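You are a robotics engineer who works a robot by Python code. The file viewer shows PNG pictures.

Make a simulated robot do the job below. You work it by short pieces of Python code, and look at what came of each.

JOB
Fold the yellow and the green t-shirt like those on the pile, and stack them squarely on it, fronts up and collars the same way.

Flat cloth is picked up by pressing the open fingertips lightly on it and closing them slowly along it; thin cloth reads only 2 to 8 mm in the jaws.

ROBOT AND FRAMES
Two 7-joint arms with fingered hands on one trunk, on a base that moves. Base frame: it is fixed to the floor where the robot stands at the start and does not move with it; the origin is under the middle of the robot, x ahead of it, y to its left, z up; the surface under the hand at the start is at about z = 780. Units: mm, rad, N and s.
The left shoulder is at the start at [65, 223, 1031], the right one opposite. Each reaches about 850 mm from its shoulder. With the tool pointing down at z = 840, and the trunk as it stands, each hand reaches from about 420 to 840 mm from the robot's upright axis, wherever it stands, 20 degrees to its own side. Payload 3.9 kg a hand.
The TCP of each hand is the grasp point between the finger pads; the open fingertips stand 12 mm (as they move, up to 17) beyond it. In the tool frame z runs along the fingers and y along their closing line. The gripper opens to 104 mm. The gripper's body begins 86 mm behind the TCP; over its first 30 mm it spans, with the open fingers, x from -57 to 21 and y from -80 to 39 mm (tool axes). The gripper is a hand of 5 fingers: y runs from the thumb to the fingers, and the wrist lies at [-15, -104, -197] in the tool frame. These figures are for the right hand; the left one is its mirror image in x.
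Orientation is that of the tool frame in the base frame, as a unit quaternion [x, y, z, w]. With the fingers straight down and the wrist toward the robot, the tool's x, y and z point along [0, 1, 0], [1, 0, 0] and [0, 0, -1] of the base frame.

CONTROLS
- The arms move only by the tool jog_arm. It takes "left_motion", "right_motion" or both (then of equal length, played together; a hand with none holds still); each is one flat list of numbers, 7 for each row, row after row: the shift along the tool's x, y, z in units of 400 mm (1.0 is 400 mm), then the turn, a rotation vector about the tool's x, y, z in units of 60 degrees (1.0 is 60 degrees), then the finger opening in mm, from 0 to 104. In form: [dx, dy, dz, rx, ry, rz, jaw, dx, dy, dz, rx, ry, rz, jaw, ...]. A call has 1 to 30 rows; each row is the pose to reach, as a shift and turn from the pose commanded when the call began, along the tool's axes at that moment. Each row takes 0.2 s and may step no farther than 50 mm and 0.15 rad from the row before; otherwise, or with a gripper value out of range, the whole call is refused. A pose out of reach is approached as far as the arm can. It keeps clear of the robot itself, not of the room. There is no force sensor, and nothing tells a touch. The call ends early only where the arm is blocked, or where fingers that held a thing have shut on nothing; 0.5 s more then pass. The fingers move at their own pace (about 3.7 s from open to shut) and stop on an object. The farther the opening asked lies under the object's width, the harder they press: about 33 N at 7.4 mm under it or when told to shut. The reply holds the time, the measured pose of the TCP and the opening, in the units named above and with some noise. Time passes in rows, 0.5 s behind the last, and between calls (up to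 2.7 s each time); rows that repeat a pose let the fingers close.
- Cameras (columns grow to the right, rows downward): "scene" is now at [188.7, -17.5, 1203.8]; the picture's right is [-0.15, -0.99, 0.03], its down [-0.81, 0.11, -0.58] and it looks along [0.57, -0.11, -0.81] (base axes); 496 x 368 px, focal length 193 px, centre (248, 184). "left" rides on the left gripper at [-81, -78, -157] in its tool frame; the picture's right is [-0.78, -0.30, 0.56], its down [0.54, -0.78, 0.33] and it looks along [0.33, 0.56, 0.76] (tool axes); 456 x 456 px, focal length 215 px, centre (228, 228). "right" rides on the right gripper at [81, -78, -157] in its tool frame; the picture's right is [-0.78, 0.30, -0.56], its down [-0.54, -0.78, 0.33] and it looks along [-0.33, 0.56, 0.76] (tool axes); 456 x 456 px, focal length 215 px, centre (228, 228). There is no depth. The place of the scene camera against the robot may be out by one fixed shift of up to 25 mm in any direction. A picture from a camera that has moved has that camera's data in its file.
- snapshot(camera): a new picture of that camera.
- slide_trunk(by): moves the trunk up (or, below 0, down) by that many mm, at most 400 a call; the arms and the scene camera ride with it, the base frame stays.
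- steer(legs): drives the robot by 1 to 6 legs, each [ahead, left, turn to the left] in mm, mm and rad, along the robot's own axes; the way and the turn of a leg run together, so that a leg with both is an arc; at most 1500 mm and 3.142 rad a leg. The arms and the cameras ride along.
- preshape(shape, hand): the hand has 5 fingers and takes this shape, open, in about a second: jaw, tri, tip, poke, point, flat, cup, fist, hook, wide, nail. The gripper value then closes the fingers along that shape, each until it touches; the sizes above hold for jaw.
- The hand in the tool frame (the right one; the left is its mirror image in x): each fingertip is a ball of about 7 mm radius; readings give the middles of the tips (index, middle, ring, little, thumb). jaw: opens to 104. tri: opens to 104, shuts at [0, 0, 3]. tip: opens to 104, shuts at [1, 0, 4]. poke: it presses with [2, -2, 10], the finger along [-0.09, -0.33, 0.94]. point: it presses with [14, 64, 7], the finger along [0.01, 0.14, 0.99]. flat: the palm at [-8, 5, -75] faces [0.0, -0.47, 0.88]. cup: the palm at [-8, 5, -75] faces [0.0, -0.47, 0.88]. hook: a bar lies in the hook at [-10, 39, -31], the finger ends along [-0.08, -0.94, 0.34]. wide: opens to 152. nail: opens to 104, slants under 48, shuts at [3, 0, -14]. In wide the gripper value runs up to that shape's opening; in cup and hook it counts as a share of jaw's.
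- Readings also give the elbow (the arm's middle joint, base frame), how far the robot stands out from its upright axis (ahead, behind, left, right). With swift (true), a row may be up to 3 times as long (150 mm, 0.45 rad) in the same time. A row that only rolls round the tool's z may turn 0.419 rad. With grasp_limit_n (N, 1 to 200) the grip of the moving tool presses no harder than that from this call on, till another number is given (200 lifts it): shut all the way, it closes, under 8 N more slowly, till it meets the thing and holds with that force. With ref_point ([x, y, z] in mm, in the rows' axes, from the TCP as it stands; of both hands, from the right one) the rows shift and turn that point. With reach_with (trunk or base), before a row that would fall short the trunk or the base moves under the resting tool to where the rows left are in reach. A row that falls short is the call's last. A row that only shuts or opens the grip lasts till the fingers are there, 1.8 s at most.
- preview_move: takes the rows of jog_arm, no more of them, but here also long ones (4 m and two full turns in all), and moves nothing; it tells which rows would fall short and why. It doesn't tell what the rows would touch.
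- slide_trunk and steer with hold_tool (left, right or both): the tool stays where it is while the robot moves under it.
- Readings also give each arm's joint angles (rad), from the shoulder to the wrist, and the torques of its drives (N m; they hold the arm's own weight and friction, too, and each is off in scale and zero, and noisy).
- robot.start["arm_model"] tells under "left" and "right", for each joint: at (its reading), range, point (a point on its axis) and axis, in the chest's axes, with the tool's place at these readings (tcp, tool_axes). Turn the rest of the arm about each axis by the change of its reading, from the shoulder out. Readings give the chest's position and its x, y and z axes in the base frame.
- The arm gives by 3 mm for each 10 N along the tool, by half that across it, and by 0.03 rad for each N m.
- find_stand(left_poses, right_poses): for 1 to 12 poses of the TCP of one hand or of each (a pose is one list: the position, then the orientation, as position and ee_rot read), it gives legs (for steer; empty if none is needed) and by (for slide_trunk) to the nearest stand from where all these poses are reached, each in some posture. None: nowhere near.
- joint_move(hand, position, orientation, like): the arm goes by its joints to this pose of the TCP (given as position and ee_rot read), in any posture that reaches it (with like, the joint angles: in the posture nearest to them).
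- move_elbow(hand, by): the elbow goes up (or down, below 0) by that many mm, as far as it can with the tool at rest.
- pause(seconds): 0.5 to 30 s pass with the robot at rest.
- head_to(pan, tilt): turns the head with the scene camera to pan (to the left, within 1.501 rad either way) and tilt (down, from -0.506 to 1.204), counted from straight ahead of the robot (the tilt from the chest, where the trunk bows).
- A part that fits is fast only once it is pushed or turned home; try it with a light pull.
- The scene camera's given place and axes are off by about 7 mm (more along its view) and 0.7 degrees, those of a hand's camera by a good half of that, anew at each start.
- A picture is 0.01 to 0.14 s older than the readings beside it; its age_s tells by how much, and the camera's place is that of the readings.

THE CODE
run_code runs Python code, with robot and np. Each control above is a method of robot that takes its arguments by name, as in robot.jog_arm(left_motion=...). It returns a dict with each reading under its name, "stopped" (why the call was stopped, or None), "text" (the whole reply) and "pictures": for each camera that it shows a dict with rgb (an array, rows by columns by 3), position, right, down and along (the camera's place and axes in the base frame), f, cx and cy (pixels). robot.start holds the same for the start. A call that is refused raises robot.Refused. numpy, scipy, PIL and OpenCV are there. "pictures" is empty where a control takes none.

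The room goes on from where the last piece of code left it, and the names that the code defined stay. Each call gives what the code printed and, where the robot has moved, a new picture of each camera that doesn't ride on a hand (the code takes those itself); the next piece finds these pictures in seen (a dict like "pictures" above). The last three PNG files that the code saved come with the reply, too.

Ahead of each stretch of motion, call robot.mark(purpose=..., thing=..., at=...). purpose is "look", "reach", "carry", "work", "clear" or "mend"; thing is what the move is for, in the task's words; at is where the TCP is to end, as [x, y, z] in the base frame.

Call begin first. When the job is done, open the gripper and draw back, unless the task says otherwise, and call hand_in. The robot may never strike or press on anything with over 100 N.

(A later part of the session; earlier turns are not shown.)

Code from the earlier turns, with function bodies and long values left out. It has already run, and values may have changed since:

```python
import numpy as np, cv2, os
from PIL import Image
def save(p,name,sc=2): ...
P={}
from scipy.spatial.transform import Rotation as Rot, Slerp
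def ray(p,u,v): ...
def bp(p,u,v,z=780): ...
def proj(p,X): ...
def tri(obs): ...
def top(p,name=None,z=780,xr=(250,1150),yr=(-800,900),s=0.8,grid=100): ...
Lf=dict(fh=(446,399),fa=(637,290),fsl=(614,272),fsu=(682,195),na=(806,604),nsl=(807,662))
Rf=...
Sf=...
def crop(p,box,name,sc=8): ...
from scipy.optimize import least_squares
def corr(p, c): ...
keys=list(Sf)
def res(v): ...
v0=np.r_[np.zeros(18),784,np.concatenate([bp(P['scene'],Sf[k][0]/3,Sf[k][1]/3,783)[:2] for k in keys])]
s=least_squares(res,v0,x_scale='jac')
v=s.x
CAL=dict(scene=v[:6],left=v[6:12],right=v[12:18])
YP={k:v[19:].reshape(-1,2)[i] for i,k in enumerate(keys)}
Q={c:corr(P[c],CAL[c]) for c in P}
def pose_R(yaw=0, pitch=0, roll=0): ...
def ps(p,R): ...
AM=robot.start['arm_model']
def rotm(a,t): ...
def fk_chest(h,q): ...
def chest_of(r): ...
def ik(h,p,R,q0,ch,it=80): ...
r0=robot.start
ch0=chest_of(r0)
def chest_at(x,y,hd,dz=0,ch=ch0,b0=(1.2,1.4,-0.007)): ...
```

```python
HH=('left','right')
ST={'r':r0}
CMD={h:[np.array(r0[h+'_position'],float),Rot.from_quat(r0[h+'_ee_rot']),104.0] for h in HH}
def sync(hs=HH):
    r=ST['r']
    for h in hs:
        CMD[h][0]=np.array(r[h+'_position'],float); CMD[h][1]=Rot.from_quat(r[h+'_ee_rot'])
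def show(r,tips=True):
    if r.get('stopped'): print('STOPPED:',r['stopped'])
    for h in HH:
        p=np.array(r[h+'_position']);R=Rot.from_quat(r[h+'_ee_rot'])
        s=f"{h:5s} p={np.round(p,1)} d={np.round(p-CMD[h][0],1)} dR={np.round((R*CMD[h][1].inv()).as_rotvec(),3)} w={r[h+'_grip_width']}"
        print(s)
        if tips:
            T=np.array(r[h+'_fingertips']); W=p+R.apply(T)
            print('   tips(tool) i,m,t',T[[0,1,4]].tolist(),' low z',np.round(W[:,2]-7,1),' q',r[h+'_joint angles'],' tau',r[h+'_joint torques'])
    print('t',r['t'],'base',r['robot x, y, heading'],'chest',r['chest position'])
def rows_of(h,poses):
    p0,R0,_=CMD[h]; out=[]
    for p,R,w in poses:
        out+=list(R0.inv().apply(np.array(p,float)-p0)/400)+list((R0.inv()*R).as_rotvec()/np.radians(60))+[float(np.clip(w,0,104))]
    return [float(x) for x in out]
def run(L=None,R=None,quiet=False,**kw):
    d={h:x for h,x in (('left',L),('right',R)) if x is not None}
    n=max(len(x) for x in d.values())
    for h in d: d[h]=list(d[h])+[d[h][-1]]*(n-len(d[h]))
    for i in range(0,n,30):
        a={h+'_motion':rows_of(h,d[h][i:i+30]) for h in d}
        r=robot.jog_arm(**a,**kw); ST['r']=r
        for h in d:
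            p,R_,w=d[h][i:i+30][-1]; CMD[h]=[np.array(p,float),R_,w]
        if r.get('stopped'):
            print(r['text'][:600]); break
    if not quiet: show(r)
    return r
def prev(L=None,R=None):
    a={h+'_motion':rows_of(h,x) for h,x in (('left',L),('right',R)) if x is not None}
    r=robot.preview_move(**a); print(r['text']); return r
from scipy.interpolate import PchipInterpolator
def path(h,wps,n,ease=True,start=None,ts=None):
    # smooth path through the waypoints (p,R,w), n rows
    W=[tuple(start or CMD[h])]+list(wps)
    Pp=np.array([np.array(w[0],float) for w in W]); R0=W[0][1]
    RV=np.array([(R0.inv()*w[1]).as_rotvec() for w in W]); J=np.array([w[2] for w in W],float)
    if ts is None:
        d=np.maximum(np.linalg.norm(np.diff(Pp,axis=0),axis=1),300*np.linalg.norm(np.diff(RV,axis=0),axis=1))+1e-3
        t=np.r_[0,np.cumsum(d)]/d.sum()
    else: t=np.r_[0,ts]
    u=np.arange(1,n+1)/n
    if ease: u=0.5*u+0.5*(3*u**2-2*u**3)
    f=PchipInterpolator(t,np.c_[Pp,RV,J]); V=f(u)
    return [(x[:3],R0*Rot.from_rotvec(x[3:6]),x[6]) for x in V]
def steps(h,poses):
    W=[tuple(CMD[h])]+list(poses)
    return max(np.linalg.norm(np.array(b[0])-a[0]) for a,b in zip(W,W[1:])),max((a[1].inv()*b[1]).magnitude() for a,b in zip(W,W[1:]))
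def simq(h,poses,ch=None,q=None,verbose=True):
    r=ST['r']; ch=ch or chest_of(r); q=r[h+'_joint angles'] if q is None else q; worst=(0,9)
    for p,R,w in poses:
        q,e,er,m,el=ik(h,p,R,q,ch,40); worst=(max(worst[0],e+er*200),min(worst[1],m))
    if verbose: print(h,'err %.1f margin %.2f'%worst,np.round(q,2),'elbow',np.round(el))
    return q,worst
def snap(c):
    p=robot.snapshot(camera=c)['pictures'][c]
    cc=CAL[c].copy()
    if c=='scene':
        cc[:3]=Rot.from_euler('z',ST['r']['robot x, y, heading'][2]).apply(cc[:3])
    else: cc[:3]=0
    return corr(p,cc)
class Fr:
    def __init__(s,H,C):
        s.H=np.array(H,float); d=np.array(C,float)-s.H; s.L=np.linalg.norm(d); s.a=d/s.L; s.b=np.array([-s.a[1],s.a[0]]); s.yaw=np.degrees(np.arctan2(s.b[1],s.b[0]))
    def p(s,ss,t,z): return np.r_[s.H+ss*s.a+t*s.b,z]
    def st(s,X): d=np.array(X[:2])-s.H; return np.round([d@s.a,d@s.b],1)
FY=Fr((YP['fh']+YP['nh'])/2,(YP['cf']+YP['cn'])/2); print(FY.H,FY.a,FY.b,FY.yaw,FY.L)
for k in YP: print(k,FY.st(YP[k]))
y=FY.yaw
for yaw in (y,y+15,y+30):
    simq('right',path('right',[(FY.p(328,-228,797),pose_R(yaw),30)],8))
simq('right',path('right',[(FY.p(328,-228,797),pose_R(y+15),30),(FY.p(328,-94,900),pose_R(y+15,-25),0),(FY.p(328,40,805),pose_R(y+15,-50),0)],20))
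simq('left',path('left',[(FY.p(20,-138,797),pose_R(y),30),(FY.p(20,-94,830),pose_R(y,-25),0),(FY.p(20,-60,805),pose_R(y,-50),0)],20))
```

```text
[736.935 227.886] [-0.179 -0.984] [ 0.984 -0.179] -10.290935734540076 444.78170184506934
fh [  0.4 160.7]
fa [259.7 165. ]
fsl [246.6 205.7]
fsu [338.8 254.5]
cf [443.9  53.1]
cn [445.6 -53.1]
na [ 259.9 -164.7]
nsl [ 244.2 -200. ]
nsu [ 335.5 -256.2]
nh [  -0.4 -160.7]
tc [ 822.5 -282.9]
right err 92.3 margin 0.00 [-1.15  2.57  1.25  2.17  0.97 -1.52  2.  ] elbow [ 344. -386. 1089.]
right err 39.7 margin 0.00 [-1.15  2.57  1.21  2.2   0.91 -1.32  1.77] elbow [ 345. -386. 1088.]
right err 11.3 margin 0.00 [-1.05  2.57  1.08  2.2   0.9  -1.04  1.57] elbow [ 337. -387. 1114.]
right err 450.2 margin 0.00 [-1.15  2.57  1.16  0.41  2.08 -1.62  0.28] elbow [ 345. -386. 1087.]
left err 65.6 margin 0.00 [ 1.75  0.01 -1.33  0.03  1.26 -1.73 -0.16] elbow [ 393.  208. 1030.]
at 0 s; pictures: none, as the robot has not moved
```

```python
rng=np.random.default_rng(0)
def gik(h,p,R,ch=None,n=25,show_=True):
    ch=ch or chest_of(ST['r']); lo,hi=np.array(AM[h]['range']).T; S=[]
    for i in range(n):
        q,e,er,m,el=ik(h,p,R,lo+(hi-lo)*(0.1+0.8*rng.random(7)),ch,70)
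        if e<1 and er<0.01 and not any(np.abs(q-s[0]).max()<0.35 for s in S): S.append((q,m,el))
    S.sort(key=lambda s:-s[1])
    if show_:
        for q,m,el in S[:5]: print('  ',np.round(q,2),round(m,2),np.round(el))
    return S
for nm,h,p,R in [('Rg','right',FY.p(328,-228,797),pose_R(y+15)),('Re','right',FY.p(328,40,805),pose_R(y+15,-40)),('Re','right',FY.p(328,40,805),pose_R(y+15,-20)),('Lg','left',FY.p(20,-138,797),pose_R(y)),('Le','left',FY.p(20,-60,805),pose_R(y,-45))]:
    print(nm,np.round(p)); gik(h,p,R)
prev(R=path('right',[(FY.p(328,-228,797),pose_R(y+15),30),(FY.p(328,-94,900),pose_R(y+15,-20),0),(FY.p(328,40,805),pose_R(y+15,-35),0)],25))
prev(L=path('left',[(FY.p(20,-138,797),pose_R(y),30),(FY.p(20,-94,830),pose_R(y,-25),0),(FY.p(20,-60,805),pose_R(y,-45),0)],25))
```

```text
Rg [454. -54. 797.]
   [ 1.67  0.56 -1.6   2.2   0.81 -1.55  1.57] 0.32 [ 352. -381. 1003.]
   [ 1.88  0.53 -1.83  2.2  -2.26  1.4  -1.44] 0.32 [ 355. -373. 1060.]
   [ 0.86  0.23 -0.75  2.2   0.24 -2.01  0.8 ] 0.0 [ 275. -285.  786.]
   [ 0.57 -0.21 -0.42  2.2   2.86  2.   -2.96] 0.0 [ 198. -146.  741.]
Re [ 718. -102.  805.]
Re [ 718. -102.  805.]
   [ 1.72 -0.12 -0.89  0.13  0.84 -1.31  0.14] 0.09 [ 389. -169. 1028.]
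   [ 1.7  -0.14 -0.45  0.13  0.4  -1.33  0.11] 0.09 [ 389. -169. 1028.]
   [ 1.69 -0.17  0.05  0.13 -0.09 -1.33  0.08] 0.09 [ 389. -169. 1028.]
   [ 1.74 -0.11 -1.35  0.13  1.3  -1.28  0.15] 0.09 [ 389. -169. 1028.]
   [ 1.74 -0.22  1.29  0.13 -1.3  -1.28  0.02] 0.09 [ 389. -169. 1029.]
Lg [598. 233. 797.]
   [ 1.4   0.89 -1.19  1.75  0.98 -1.17  0.67] 0.77 [273. 467. 960.]
   [ 1.76  0.93 -1.67  1.75 -2.05  0.97 -2.34] 0.67 [ 278.  473. 1027.]
   [ 1.12  0.77 -0.77  1.75  0.84 -1.37  0.51] 0.64 [270. 441. 896.]
   [ 0.86  0.32 -0.16  1.75  0.43 -1.69  0.08] 0.32 [273. 324. 798.]
   [-0.87  2.4   0.72  1.75  1.25 -0.58  1.04] 0.16 [ 292.  434. 1140.]
Le [674. 219. 805.]
right hand would fall short: row 10, 11, 12, 13, 14, 15, 16, 17, 18, 19, 20, 21, 22, 23, 24, 25 (row 10: joint 1, 2 at its end (1 is at the shoulder); short by 14.0 mm and 0.0 rad; no clear posture reaches the last pose from here; it does with the base 100.0 mm ahead and 0.0 to the left and the trunk moved by -150.0; it does with the tool turned by [0.035, -0.524, 0.0] rad about the base axes; with reach_with the robot looks for a place from which the rows are in reach)
right fingertips at the last pose, as now bent (base frame): [[762.0, -92.0, 771.0], [763.0, -109.0, 769.0], [767.0, -125.0, 773.0], [778.0, -139.0, 789.0], [667.0, -105.0, 838.0]]
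left hand would fall short: row 23, 24, 25 (row 23: joint 4 at its end (1 is at the shoulder); short by 9.0 mm and 0.052 rad; the last pose is in reach with the trunk moved by -150.0 mm; with reach_with the robot looks for a place from which the rows are in reach)
left fingertips at the last pose, as now bent (base frame): [[711.0, 206.0, 763.0], [714.0, 223.0, 762.0], [720.0, 239.0, 764.0], [734.0, 252.0, 779.0], [631.0, 227.0, 846.0]]
at 0 s; pictures: scene
```

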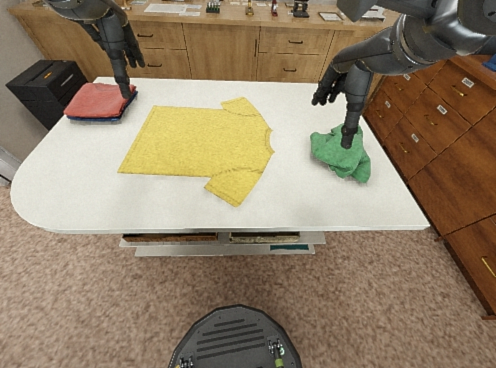

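```python
for pl,pr in [(-40,-25),(-30,-15),(-30,0)]:
  for yw in (y,y+25):
    r=robot.find_stand(left_poses=[ps(FY.p(20,-138,797),pose_R(y)),ps(FY.p(20,-60,805),pose_R(y,pl))],right_poses=[ps(FY.p(328,-228,797),pose_R(yw)),ps(FY.p(328,40,805),pose_R(yw,pr))])
    print(pl,pr,round(yw),r['legs'],r['by'])
S=Q['scene']
print('cab feet',bp(S,1306/3,722/3,0),bp(S,1450/3,955/3,0))
for z in (700,800,900,1000): print(z,'cab top edge',np.round(bp(S,1345/3,180/3,z)),np.round(bp(S,1488/3,262/3,z)))
for z in (100,200,300,400): print(z,'shelves',np.round(bp(S,405/3,769/3,z)),np.round(bp(S,944/3,760/3,z)),np.round(bp(S,358/3,739/3,z)),np.round(bp(S,976/3,729/3,z)),'base',np.round(bp(S,716/3,912/3,z)))
print('table edge',[np.round(bp(S,u/3,v_/3,780)) for u,v_ in [(1288,679),(700,683),(180,690),(33,580),(60,495),(292,231),(1030,255)]])
```

```text
-40 -25 -10 [[225.0, 0.0, 0.0]] 100.0
-40 -25 15 [[225.0, -75.0, 0.0]] 100.0
-30 -15 -10 [[75.0, 0.0, 0.0]] -100.0
-30 -15 15 [[150.0, -75.0, 0.0]] 0.0
-30 0 -10 [[75.0, 0.0, 0.0]] -100.0
-30 0 15 [[150.0, -75.0, 0.0]] 0.0
cab feet [  426.609 -1394.745     0.   ] [    1.381 -1346.374     0.   ]
700 cab top edge [ 1415. -1635.   700.] [ 1055. -1642.   700.]
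800 cab top edge [ 1177. -1323.   800.] [  887. -1329.   800.]
900 cab top edge [  940. -1012.   900.] [  720. -1016.   900.]
1000 cab top edge [ 702. -700. 1000.] [ 552. -703. 1000.]
100 shelves [570. 488. 100.] [ 442. -508.  100.] [639. 583. 100.] [ 491. -593.  100.] base [263. -44. 100.]
200 shelves [536. 442. 200.] [ 420. -465.  200.] [599. 528. 200.] [ 464. -543.  200.] base [257. -43. 200.]
300 shelves [502. 396. 300.] [ 397. -422.  300.] [559. 473. 300.] [ 437. -492.  300.] base [250. -41. 300.]
400 shelves [468. 349. 400.] [ 375. -379.  400.] [519. 418. 400.] [ 410. -441.  400.] base [244. -40. 400.]
table edge [array([ 311., -530.,  780.]), array([375., -42., 780.]), array([423., 348., 780.]), array([543., 502., 780.]), array([641., 527., 780.]), array([1141.,  461.,  780.]), array([ 997., -621.,  780.])]
at 0 s; pictures: scene
```

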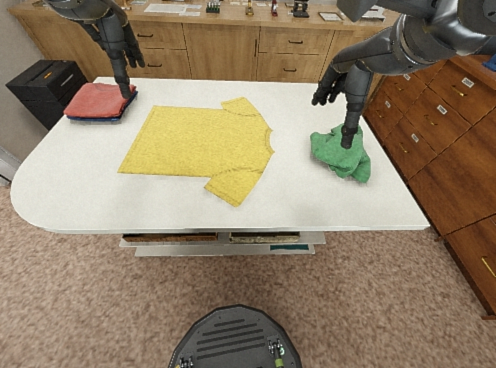

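```python
qL=[1.4,0.89,-1.19,1.75,0.98,-1.17,0.67]; qR=[1.67,0.56,-1.6,2.2,0.81,-1.55,1.57]
PL=[(FY.p(20,-138,797),pose_R(y)),(FY.p(20,-60,805),pose_R(y,-35)),(FY.p(20,138,797),pose_R(y)),(FY.p(20,60,805),pose_R(y,28))]
PR=[(FY.p(328,-228,797),pose_R(y+25)),(FY.p(328,40,805),pose_R(y+15,-25)),(FY.p(328,228,797),pose_R(y)),(FY.p(328,-40,805),pose_R(y,25))]
for bx,by,hd in [(100,0,-0.12),(130,0,-0.12),(130,-40,-0.12),(150,-40,-0.05),(130,40,-0.12),(130,0,0)]:
  for dz in (0,60):
    ch=chest_at(bx,by,hd,dz); o=[]
    for h,PP,q0 in (('left',PL,qL),('right',PR,qR)):
        for p,R in PP:
            q,e,er,m,el=ik(h,p,R,q0,ch); o.append('%d/%.2f'%(e,m))
    print(bx,by,hd,dz,o)
r=robot.find_stand(left_poses=[ps(*x) for x in PL],right_poses=[ps(*x) for x in PR]);print(r['text'])
```

```text
100 0 -0.12 0 ['0/0.29', '0/0.48', '0/0.89', '0/0.78', '0/0.09', '0/0.54', '34/0.33', '0/0.31']
100 0 -0.12 60 ['0/0.34', '0/0.55', '0/0.83', '0/0.85', '0/0.14', '0/0.53', '41/0.34', '0/0.44']
130 0 -0.12 0 ['0/0.18', '0/0.48', '0/0.91', '0/0.65', '0/0.00', '0/0.58', '5/0.02', '0/0.23']
130 0 -0.12 60 ['0/0.23', '0/0.55', '0/1.00', '0/0.73', '0/0.06', '0/0.62', '16/0.29', '0/0.40']
130 -40 -0.12 0 ['0/0.22', '0/0.47', '0/0.93', '0/0.67', '0/0.09', '0/0.53', '16/0.23', '0/0.19']
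130 -40 -0.12 60 ['0/0.27', '0/0.55', '0/1.02', '0/0.75', '0/0.14', '0/0.52', '23/0.23', '0/0.38']
150 -40 -0.05 0 ['0/0.20', '0/0.48', '0/0.91', '0/0.65', '1/0.00', '0/0.57', '0/0.44', '0/0.11']
150 -40 -0.05 60 ['0/0.25', '0/0.55', '0/1.00', '0/0.73', '0/0.05', '0/0.62', '0/0.40', '0/0.38']
130 40 -0.12 0 ['0/0.17', '0/0.48', '0/0.89', '0/0.65', '24/0.00', '0/0.58', '1/0.09', '0/0.29']
130 40 -0.12 60 ['0/0.22', '0/0.55', '0/0.93', '0/0.73', '1/0.00', '0/0.64', '8/0.00', '0/0.42']
130 0 0 0 ['0/0.27', '0/0.49', '0/0.81', '0/0.76', '29/0.00', '0/0.57', '0/0.55', '0/0.16']
130 0 0 60 ['0/0.32', '0/0.55', '0/0.78', '0/0.84', '7/0.00', '0/0.63', '0/0.51', '0/0.36']
legs: [[225.0, -75.0, 0.0]]
by: 100.0
at 0 s; pictures: scene
```

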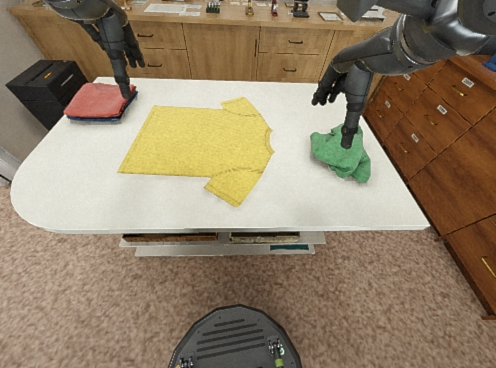

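```python
def drive(x,y_,hd,**kw):
    bx,by,bh=ST['r']['robot x, y, heading']
    dth=hd-bh; d=Rot.from_euler('z',-bh).apply([x-bx,y_-by,0])[:2]
    if abs(dth)>1e-4:
        V=np.array([[np.sin(dth),-(1-np.cos(dth))],[1-np.cos(dth),np.sin(dth)]])/dth; d=np.linalg.solve(V,d)
    r=robot.steer(legs=[[float(d[0]),float(d[1]),float(dth)]],**kw); ST['r']=r; sync(); show(r,False); return r
def mark(purpose,thing,at): robot.mark(purpose=purpose,thing=thing,at=[float(x) for x in at])
def jmove(h,p,R,like=None):
    kw={} if like is None else dict(like=[float(x) for x in like])
    r=robot.joint_move(hand=h,position=[float(x) for x in p],orientation=[float(x) for x in R.as_quat()],**kw); ST['r']=r
    CMD[h][0]=np.array(p,float);CMD[h][1]=R; show(r); return r
pR=FY.p(328,-222,900)
mark('reach','yellow t-shirt, near sleeve and hem corner',pR)
drive(85,-20,-0.12)
S_=gik('right',pR,pose_R(y+25))
q,e,er,m,el=ik('right',pR,pose_R(y+25),qR,chest_of(ST['r'])); print(q,e,m,el)
jmove('right',pR,pose_R(y+25),q)
```

```text
left  p=[ 687.4   29.2 1031.8] d=[0. 0. 0.] dR=[0. 0. 0.] w=103.7
right p=[ 502.9 -293.2 1019.7] d=[0. 0. 0.] dR=[0. 0. 0.] w=103.7
t 1.8 base [82.9, -21.9, -0.113] chest [113.5, -24.4, 1038.3]
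   [ 2.1   0.41 -1.61  2.32  1.21 -1.43  1.6 ] 0.2 [ 402. -395. 1132.]
   [ 2.16  0.41 -1.66  2.32 -1.91  1.37 -1.52] 0.2 [ 396. -393. 1148.]
[ 2.095  0.412 -1.604  2.316  1.211 -1.43   1.6  ] 1.2756334784505404e-06 0.19771061052938865 [ 402.275 -394.803 1130.598]
Traceback (most recent call last):
  File "code11", line 18, in <module>
    jmove('right',pR,pose_R(y+25),q)
    ~~~~~^^^^^^^^^^^^^^^^^^^^^^^^^^^
  File "code11", line 11, in jmove
    r=robot.joint_move(hand=h,position=[float(x) for x in p],orientation=[float(x) for x in R.as_quat()],**kw); ST['r']=r
Refused: it found no way there; nothing moved
at 2 s; pictures: scene
```

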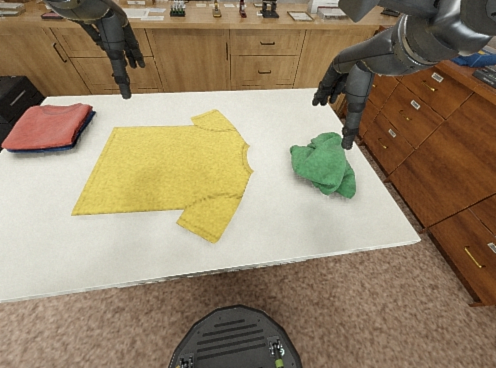

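```python
S1=snap('scene'); top(S1,'t1.png',z=814,xr=(750,1100),yr=(200,520),s=2.5,grid=50); top(S1,'t2.png',z=784)
crop(S1,(280,120,370,210),'c2.png',10)
ch=chest_of(ST['r']); qa=np.array(ST['r']['right_joint angles']); pa=CMD['right'][0]
print(qa)
def jpath(h,qa,qb):
    X=np.array([ch[0]+ch[1]@fk_chest(h,qa+(qb-qa)*u)[0] for u in np.linspace(0,1,21)])
    d=X[-1]-X[0]; t=np.clip((X-X[0])@d/(d@d),0,1); dev=np.linalg.norm(X-X[0]-t[:,None]*d,axis=1)
    return dev.max().round(),(X[:,2].min()-min(X[0,2],X[-1,2])).round(),np.round(X[10])
for p in ([460,-55,900],[480,-150,930],[500,-250,950],[520,-330,950],[520,-420,950]):
  for yw in (y+25,y+50):
    q,e,er,m,el=ik('right',p,pose_R(yw),qR,ch); print(p,round(yw),np.round(q,2),round(m,2),jpath('right',qa,q))
```

```text
[ 0.01   2.351  0.585  2.164  1.813 -0.981  1.044]
[460, -55, 900] 15 [ 2.09  0.41 -1.6   2.31  1.21 -1.43  1.6 ] 0.2 (np.float64(114.0), np.float64(0.0), array([ 499., -311.,  941.]))
[460, -55, 900] 40 [ 1.9   0.55 -1.45  2.3   1.25 -1.27  1.02] 0.22 (np.float64(115.0), np.float64(0.0), array([ 496., -333.,  939.]))
[480, -150, 930] 15 [ 2.05  0.77 -1.48  2.35  1.31 -1.41  1.26] 0.16 (np.float64(122.0), np.float64(0.0), array([ 476., -360.,  956.]))
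[480, -150, 930] 40 [ 1.87  0.87 -1.32  2.28  1.45 -1.26  0.67] 0.23 (np.float64(120.0), np.float64(0.0), array([ 475., -371.,  962.]))
[500, -250, 950] 15 [ 1.95  1.08 -1.33  2.27  1.42 -1.39  0.85] 0.25 (np.float64(141.0), np.float64(-2.0), array([ 461., -411.,  976.]))
[500, -250, 950] 40 [ 1.8   1.11 -1.2   2.15  1.65 -1.28  0.27] 0.36 (np.float64(137.0), np.float64(-0.0), array([ 462., -412.,  984.]))
[520, -330, 950] 15 [ 1.83  1.24 -1.23  2.13  1.47 -1.34  0.54] 0.39 (np.float64(146.0), np.float64(-2.0), array([ 460., -449.,  990.]))
[520, -330, 950] 40 [ 1.73  1.23 -1.14  1.98  1.75 -1.29 -0.03] 0.53 (np.float64(146.0), np.float64(-1.0), array([ 460., -449.,  996.]))
[520, -420, 950] 15 [ 1.72  1.39 -1.13  1.97  1.58 -1.31  0.22] 0.55 (np.float64(110.0), np.float64(0.0), array([ 457., -483., 1010.]))
[520, -420, 950] 40 [ 1.67  1.35 -1.09  1.8   1.86 -1.34 -0.33] 0.66 (np.float64(114.0), np.float64(-0.0), array([ 454., -486., 1011.]))
at 2 s; pictures: t1.png, t2.png, c2.png
```

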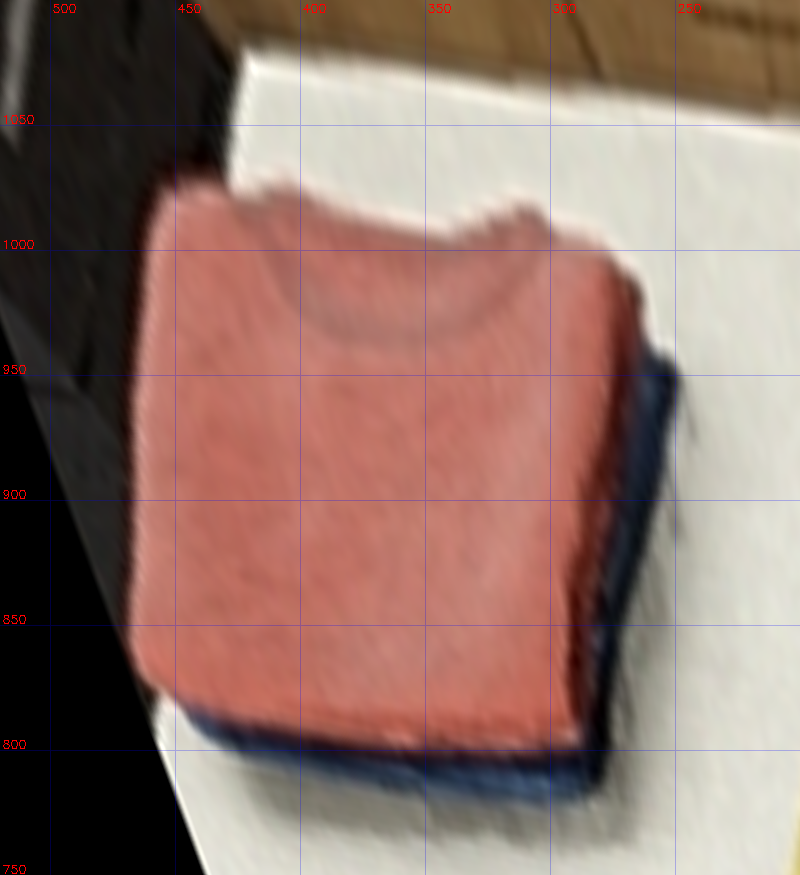

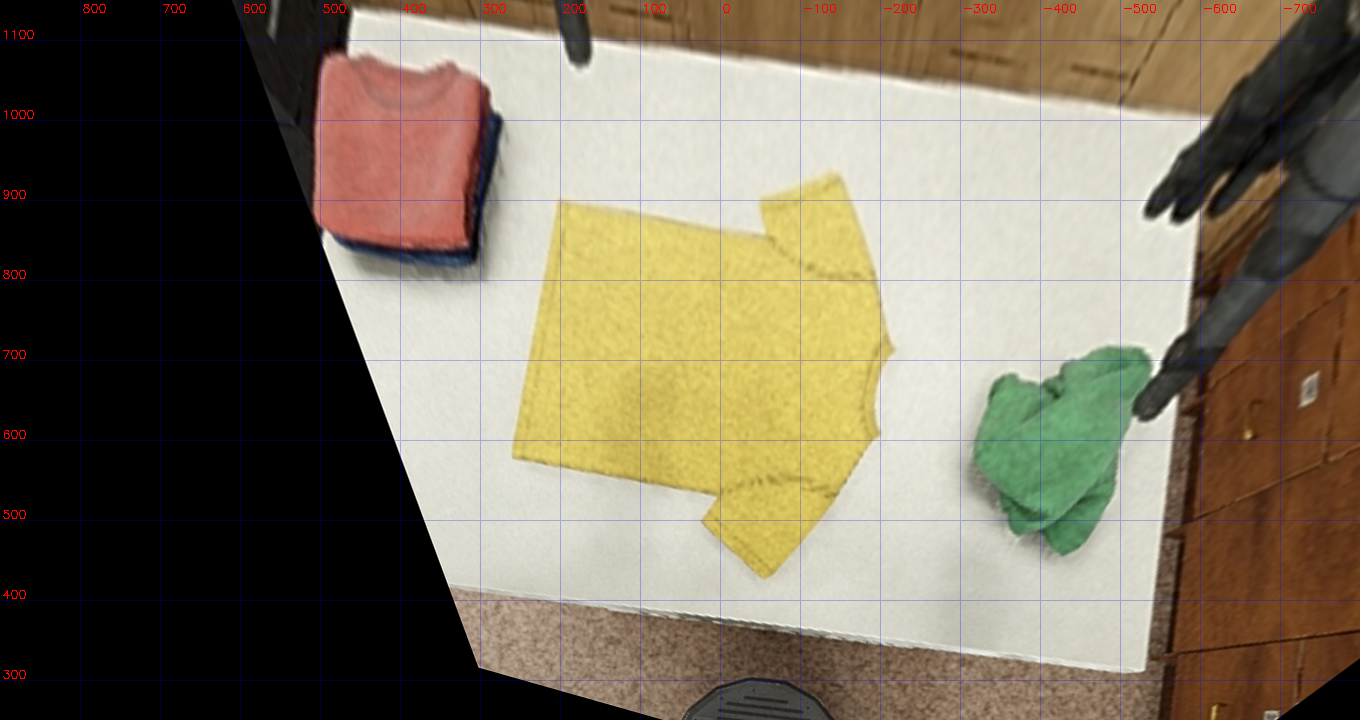

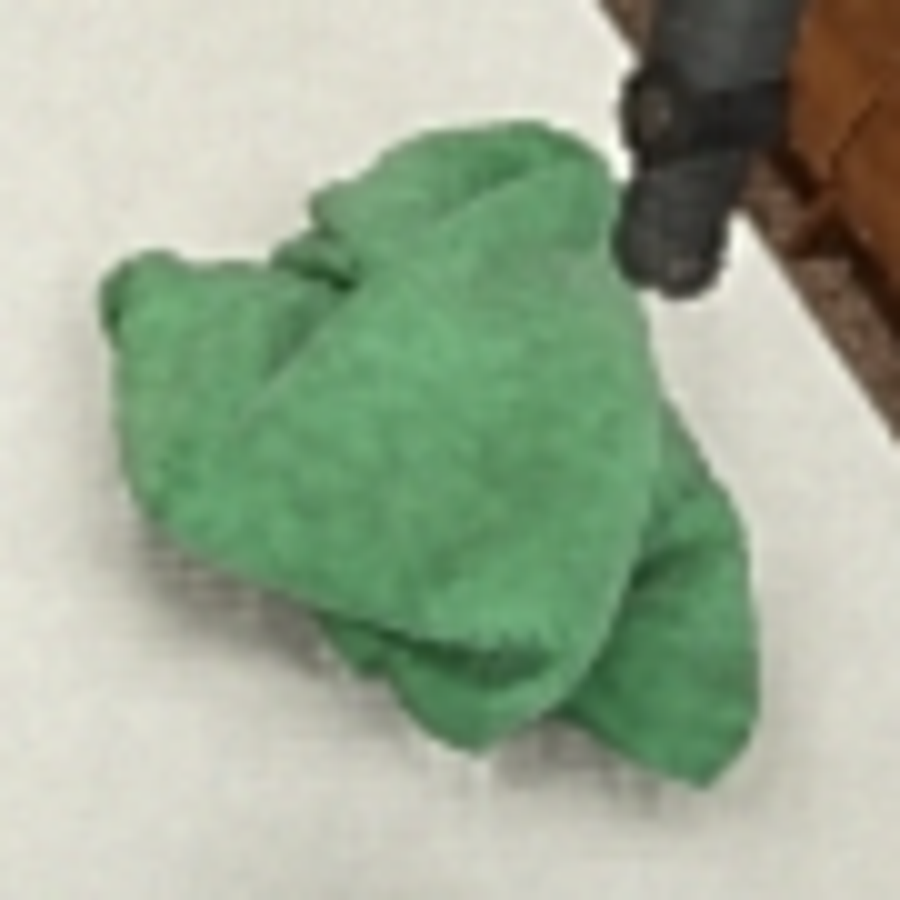

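```python
mark('reach','yellow t-shirt, near sleeve',FY.p(328,-228,800))
for p in ([470,-90,860],[480,-140,880],[500,-200,900],[520,-280,930]):
    q,e,er,m,el=ik('right',p,pose_R(y+25),qR,ch)
    try:
        jmove('right',p,pose_R(y+25),q); print('ok',p); break
    except robot.Refused as ex: print(p,ex)
```

```text
left  p=[ 688.3   29.9 1031.1] d=[ 0.9  0.7 -0.7] dR=[0. 0. 0.] w=103.7
   tips(tool) i,m,t [[-6.0, 58.3, 3.0], [10.9, 59.7, 4.0], [0.0, -58.1, 1.8]]  low z [1020.9 1019.9 1024.1 1043.  1022.5]  q [1.932, 0.51, -1.169, 1.573, 1.155, -1.712, 0.948]  tau [12.45, 0.68, 6.54, -0.74, -0.25, 0.34, 0.03]
right p=[470.2 -89.5 859.7] d=[ 0.2  0.5 -0.3] dR=[ 0.     0.    -0.003] w=103.7
   tips(tool) i,m,t [[5.8, 58.2, 3.0], [-10.6, 58.5, 4.0], [0.0, -59.4, 2.1]]  low z [849.7 848.7 852.1 872.3 850.6]  q [1.888, 0.538, -1.578, 2.375, 1.04, -1.478, 1.51]  tau [13.09, -0.5, 6.53, -0.64, -0.79, -0.15, 0.06]
t 6.4 base [82.8, -21.9, -0.113] chest [114.5, -23.8, 1038.4]
ok [470, -90, 860]
at 6 s; pictures: scene
```

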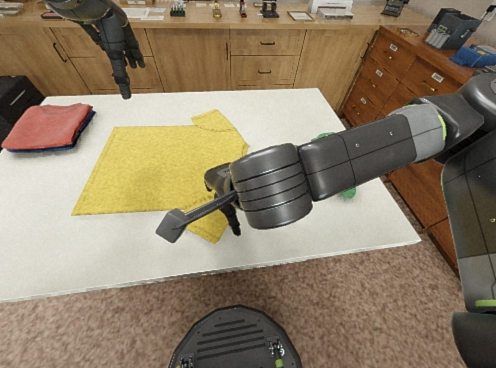

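```python
gL=FY.p(20,-134,822); gR=FY.p(329,-226,822)
mark('reach','yellow t-shirt, near hem corner and sleeve',gL)
L=path('left',[(FY.p(25,-130,880),pose_R(y),40),(gL,pose_R(y),30)],14)
R=path('right',[(gR,pose_R(y+20),30)],14)
print(steps('left',L),steps('right',R))
r=prev(L,R)
if 'short' not in r['text']:
    run(L,R)
    A={c:snap(c) for c in HH}
    for c in HH: save(A[c],c+'.png')
```

```text
(np.float64(30.196035660337493), 0.008648982351290928) (np.float64(4.738469502557763), 0.0077598457996833235)
every row is in reach
left fingertips at the last pose, as now bent (base frame): [[657.0, 216.0, 820.0], [661.0, 233.0, 819.0], [665.0, 249.0, 823.0], [665.0, 265.0, 842.0], [543.0, 243.0, 821.0]]
right fingertips at the last pose, as now bent (base frame): [[512.0, -40.0, 819.0], [516.0, -56.0, 818.0], [519.0, -73.0, 822.0], [519.0, -88.0, 841.0], [398.0, -65.0, 820.0]]
left  p=[601.  232.8 823.1] d=[-0.5  0.7  1.1] dR=[-0.004 -0.001  0.001] w=29.0
   tips(tool) i,m,t [[-5.9, 21.5, 4.1], [10.4, 22.0, 3.9], [-0.1, -23.3, 2.4]]  low z [812.1 812.2 815.7 828.6 813.7]  q [1.377, 1.333, -1.169, 2.168, 1.049, -1.171, 0.829]  tau [6.98, 5.55, 7.46, 0.48, -0.21, 0.5, -0.05]
right p=[455.8 -54.8 822.2] d=[0.  0.6 0.2] dR=[-0.     0.003  0.005] w=41.8
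   tips(tool) i,m,t [[5.3, 40.0, 4.2], [-11.5, 21.8, 3.9], [-0.5, -23.9, 3.3]]  low z [810.9 811.2 815.1 827.1 812. ]  q [1.822, 0.363, -1.658, 2.354, 0.922, -1.581, 1.726]  tau [13.0, 0.39, 6.63, -0.15, -0.85, -0.22, 0.03]
t 10.4 base [82.8, -21.8, -0.113] chest [113.9, -22.4, 1037.9]
at 11 s; pictures: scene, left.png, right.png
```

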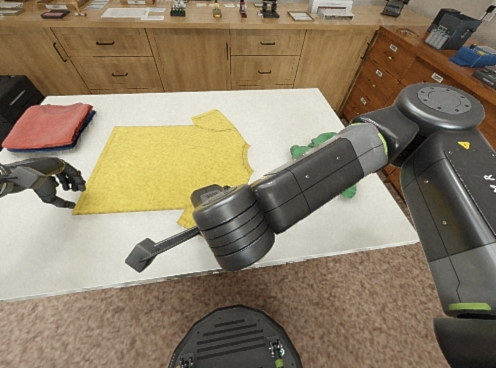

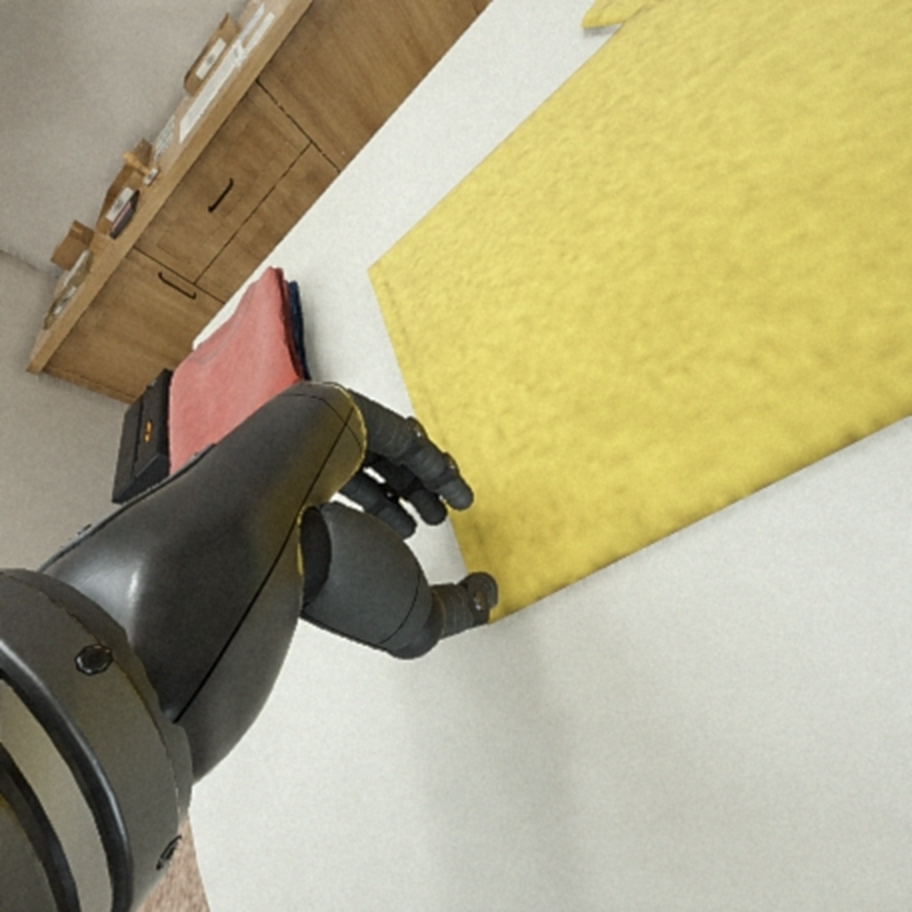

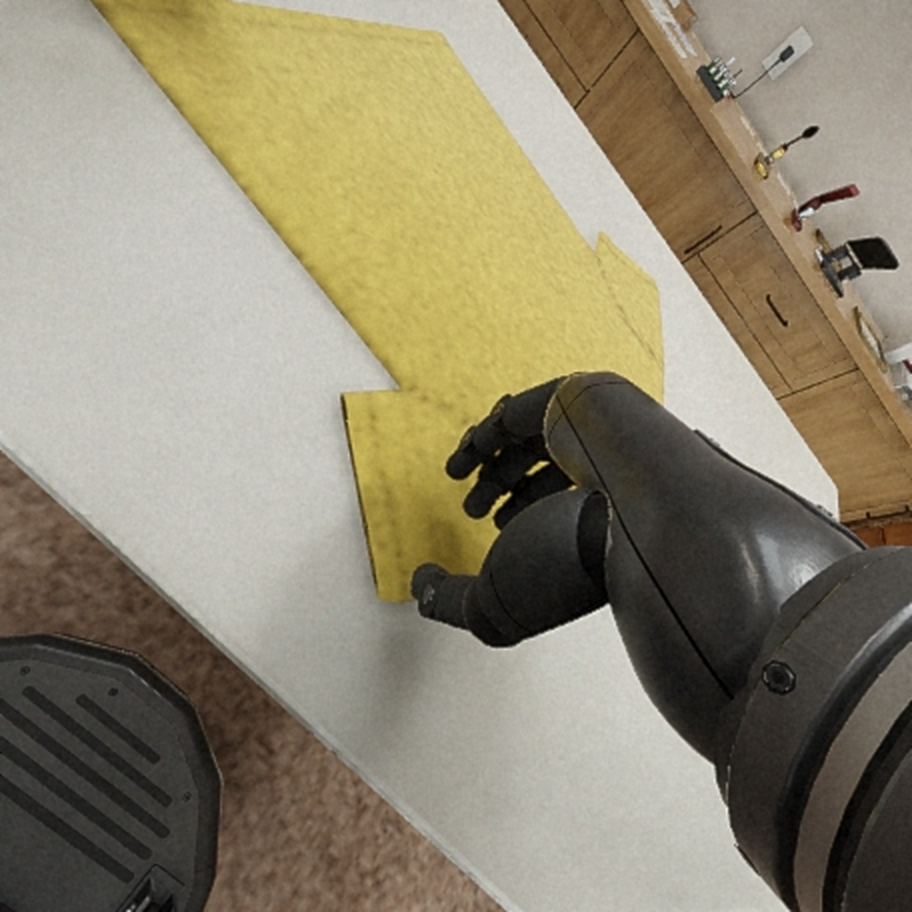

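```python
def tri_show(obs):
    X,e=tri(obs); print(np.round(X,1),FY.st(X),e); return X
tri_show([(A['right'],341/2,394/2),(Q['right'],39/2,373/2),(Q['left'],807/2,662/2)])
tri_show([(A['right'],380/2,600/2),(Q['right'],78/2,509/2)])
tri_show([(A['right'],400/2,389/2),(Q['right'],103/2,362/2),(Q['left'],806/2,604/2)])
tri_show([(A['left'],368/2,271/2),(Q['left'],446/2,399/2),(Q['right'],165/2,37/2),(A['right'],441/2,33/2)])
def topm(p,name,z,c,half=100,s=4,pts=(),grid=20):
    xr=(c[0]-half,c[0]+half);yr=(c[1]-half,c[1]+half)
    im=top(p,None,z,xr,yr,s,grid)
    for q in pts: cv2.circle(im,(int((yr[1]-q[1])*s),int((xr[1]-q[0])*s)),int(7*s),(255,0,255),1)
    if name: Image.fromarray(im).save(name)
    return im
def tipsW(h,p=None,R=None,w=None):
    p=CMD[h][0] if p is None else p; R=R or CMD[h][1]; w=CMD[h][2] if w is None else w; sg=1 if h=='right' else -1
    return np.array(p)+R.apply([[6*sg,w/2+7,4],[-11*sg,w/2+7,4],[0,-w/2-8,3]])
Image.fromarray(np.hstack([topm(A[h],None,784,np.round(CMD[h][0]),80,4,tipsW(h)) for h in HH])).save('t1.png')
```

```text
[496.6  23.2 784.2] [ 244.4 -199.9] [array([-0.3, -0. ]), array([ 0.2, -0.1]), array([ 0.2, -0. ])]
[425.5 -55.8 782.6] [ 334.8 -255.8] [array([-0.2,  0.5]), array([ 0.2, -0.3])]
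[528.5   1.7 783. ] [ 259.8 -164.7] [array([ 0.3, -0.3]), array([-0.1,  0.4]), array([-0.3, -0.1])]
[898.9 201.3 780.3] [ -2.8 164.1] [array([ 0.3, -1.3]), array([-0.8,  0.1]), array([0.1, 0.5]), array([-0.7,  0.4])]
at 11 s; pictures: t1.png
```

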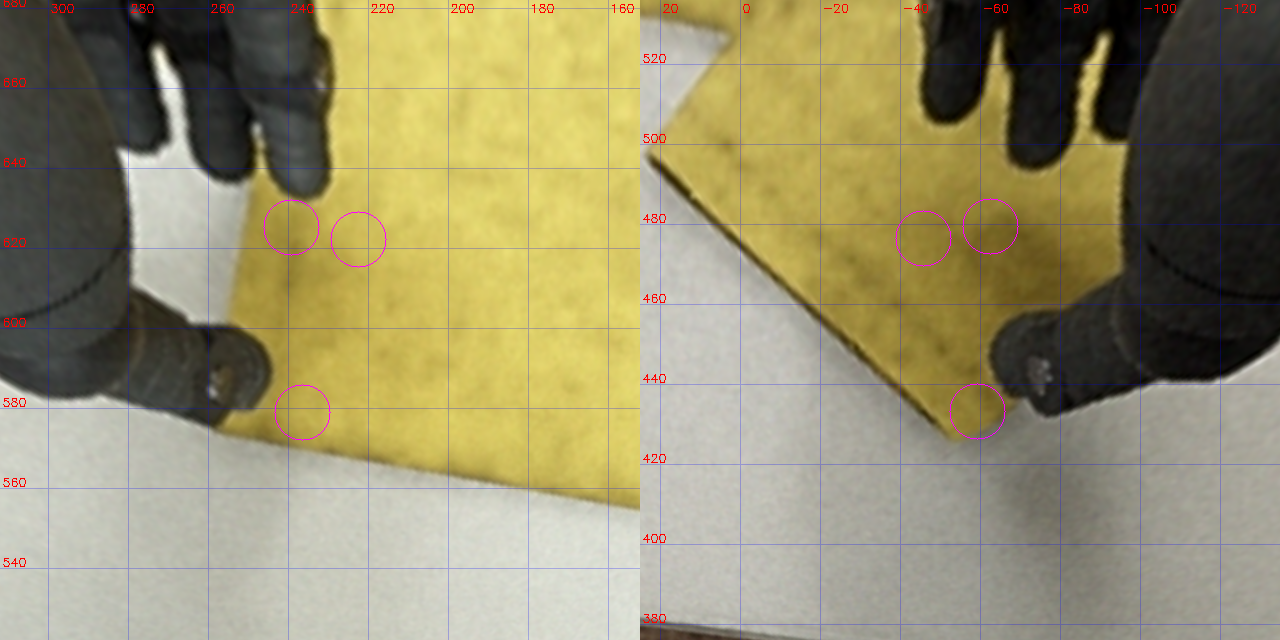

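```python
gL=FY.p(20,-133,792); gR=FY.p(326,-223,792)
RL=pose_R(y,2); RR=pose_R(y+20,1.5)
mark('reach','yellow t-shirt, near hem corner and sleeve',gL)
run(path('left',[(gL,RL,30)],5),path('right',[(gR,RR,30)],5))
```

```text
left  p=[601.7 232.4 793.5] d=[-0.8  0.4  1.5] dR=[-0.005  0.004  0.001] w=29.2
   tips(tool) i,m,t [[-6.3, 21.4, 4.6], [10.4, 22.0, 3.9], [-0.1, -23.3, 2.4]]  low z [782.6 783.2 786.7 799.6 783.4]  q [1.299, 1.342, -1.203, 2.175, 0.934, -1.079, 0.883]  tau [6.51, 4.87, 6.32, 0.38, -0.1, 0.22, -0.03]
right p=[459.1 -52.2 793.6] d=[-0.2  0.8  1.6] dR=[-0.002  0.    -0.001] w=30.0
   tips(tool) i,m,t [[6.2, 21.9, 4.8], [-11.5, 21.8, 3.9], [-0.5, -23.9, 3.3]]  low z [782.3 783.3 787.2 799.2 782.7]  q [1.758, 0.346, -1.733, 2.344, 0.787, -1.58, 1.759]  tau [11.96, 0.22, 5.38, 0.21, -0.39, -0.2, -0.08]
t 12.3 base [82.9, -21.9, -0.113] chest [113.4, -22.4, 1038.0]
at 12 s; pictures: scene
```

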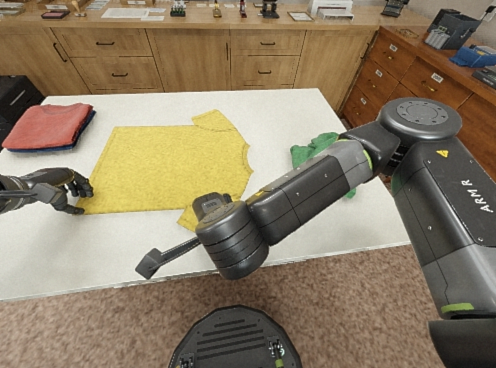

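```python
def pinch_rows(h,still='fingers',dz=-1.5,dw=4.0,wend=5,hold=3):
    p,R,w=CMD[h]; yv=R.apply([0,1,0]); yv[2]=0; yv/=np.linalg.norm(yv)
    sg={'fingers':1,'thumb':-1,'none':0}[still]
    p=p+[0,0,dz]; out=[(p,R,w)]
    n=int(np.ceil(w/dw)); 
    for i in range(1,n+1):
        wi=w*(1-i/n); out.append((p+sg*yv*(w-max(wi,wend))/2,R,wi))
    return out+[out[-1]]*hold
mark('reach','yellow t-shirt, pinch the near hem corner and sleeve',CMD['left'][0])
run(pinch_rows('left'),pinch_rows('right'))
def hands(box=(170,200,310,340),boxR=(146,200,286,340),sc=5,name='h.png'):
    global A
    A={c:snap(c) for c in HH}
    a=Image.fromarray(A['left']['rgb']).crop(box); b=Image.fromarray(A['right']['rgb']).crop(boxR)
    im=np.hstack([np.array(x.resize((x.width*sc,x.height*sc),Image.BICUBIC)) for x in (a,b)]); Image.fromarray(im).save(name)
hands()
```

```text
left  p=[614.6 229.2 793. ] d=[-0.2 -0.5  2.5] dR=[-0.007  0.    -0.   ] w=1.6
   tips(tool) i,m,t [[-6.4, 9.5, 4.1], [13.3, 10.4, 3.9], [2.2, 1.1, -0.9]]  low z [782.3 782.4 786.6 797.6 786.9]  q [1.302, 1.306, -1.197, 2.129, 0.935, -1.082, 0.864]  tau [6.13, 5.14, 5.37, 0.32, -0.07, -0.1, -0.11]
right p=[472.2 -49.7 793.3] d=[0.6 1.2 2.8] dR=[-0.003 -0.004 -0.001] w=1.2
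   tips(tool) i,m,t [[5.7, 2.8, 3.0], [-14.5, 12.3, 4.9], [-3.3, 11.0, -6.0]]  low z [783.4 781.8 785.1 798.4 792.6]  q [1.758, 0.346, -1.73, 2.302, 0.784, -1.553, 1.728]  tau [10.96, 0.03, 4.19, 0.16, -0.04, -0.32, -0.1]
t 15.5 base [82.9, -21.9, -0.113] chest [113.1, -22.5, 1038.0]
at 16 s; pictures: scene, h.png
```

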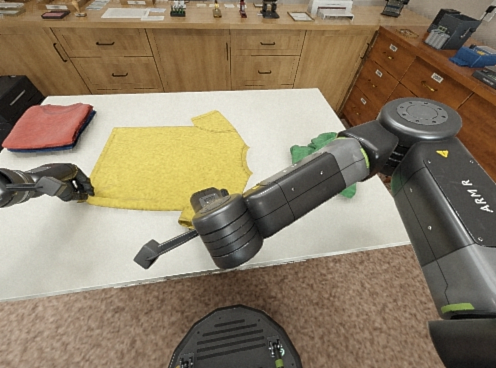

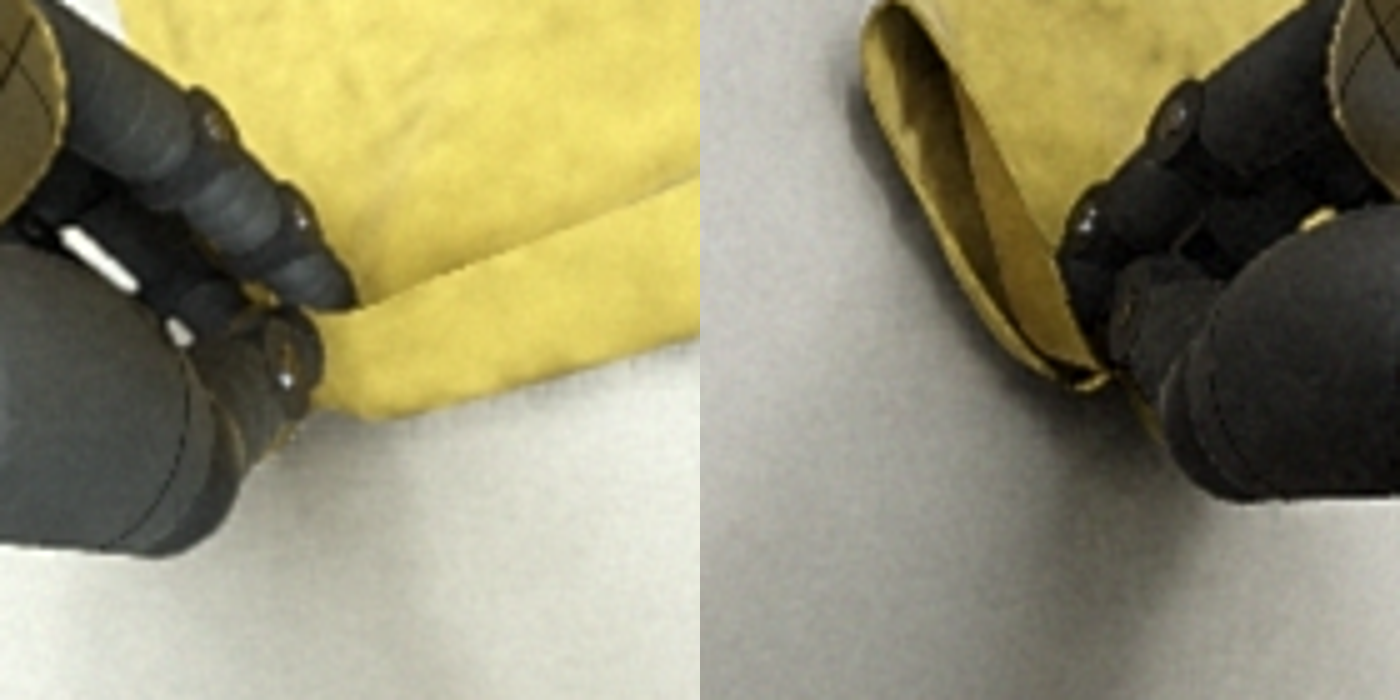

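```python
for c in HH: save(A[c],c+'.png')
S1=snap('scene'); crop(S1,(40,140,260,260),'c1.png',6)
```

```text
at 16 s; pictures: left.png, right.png, c1.png
```

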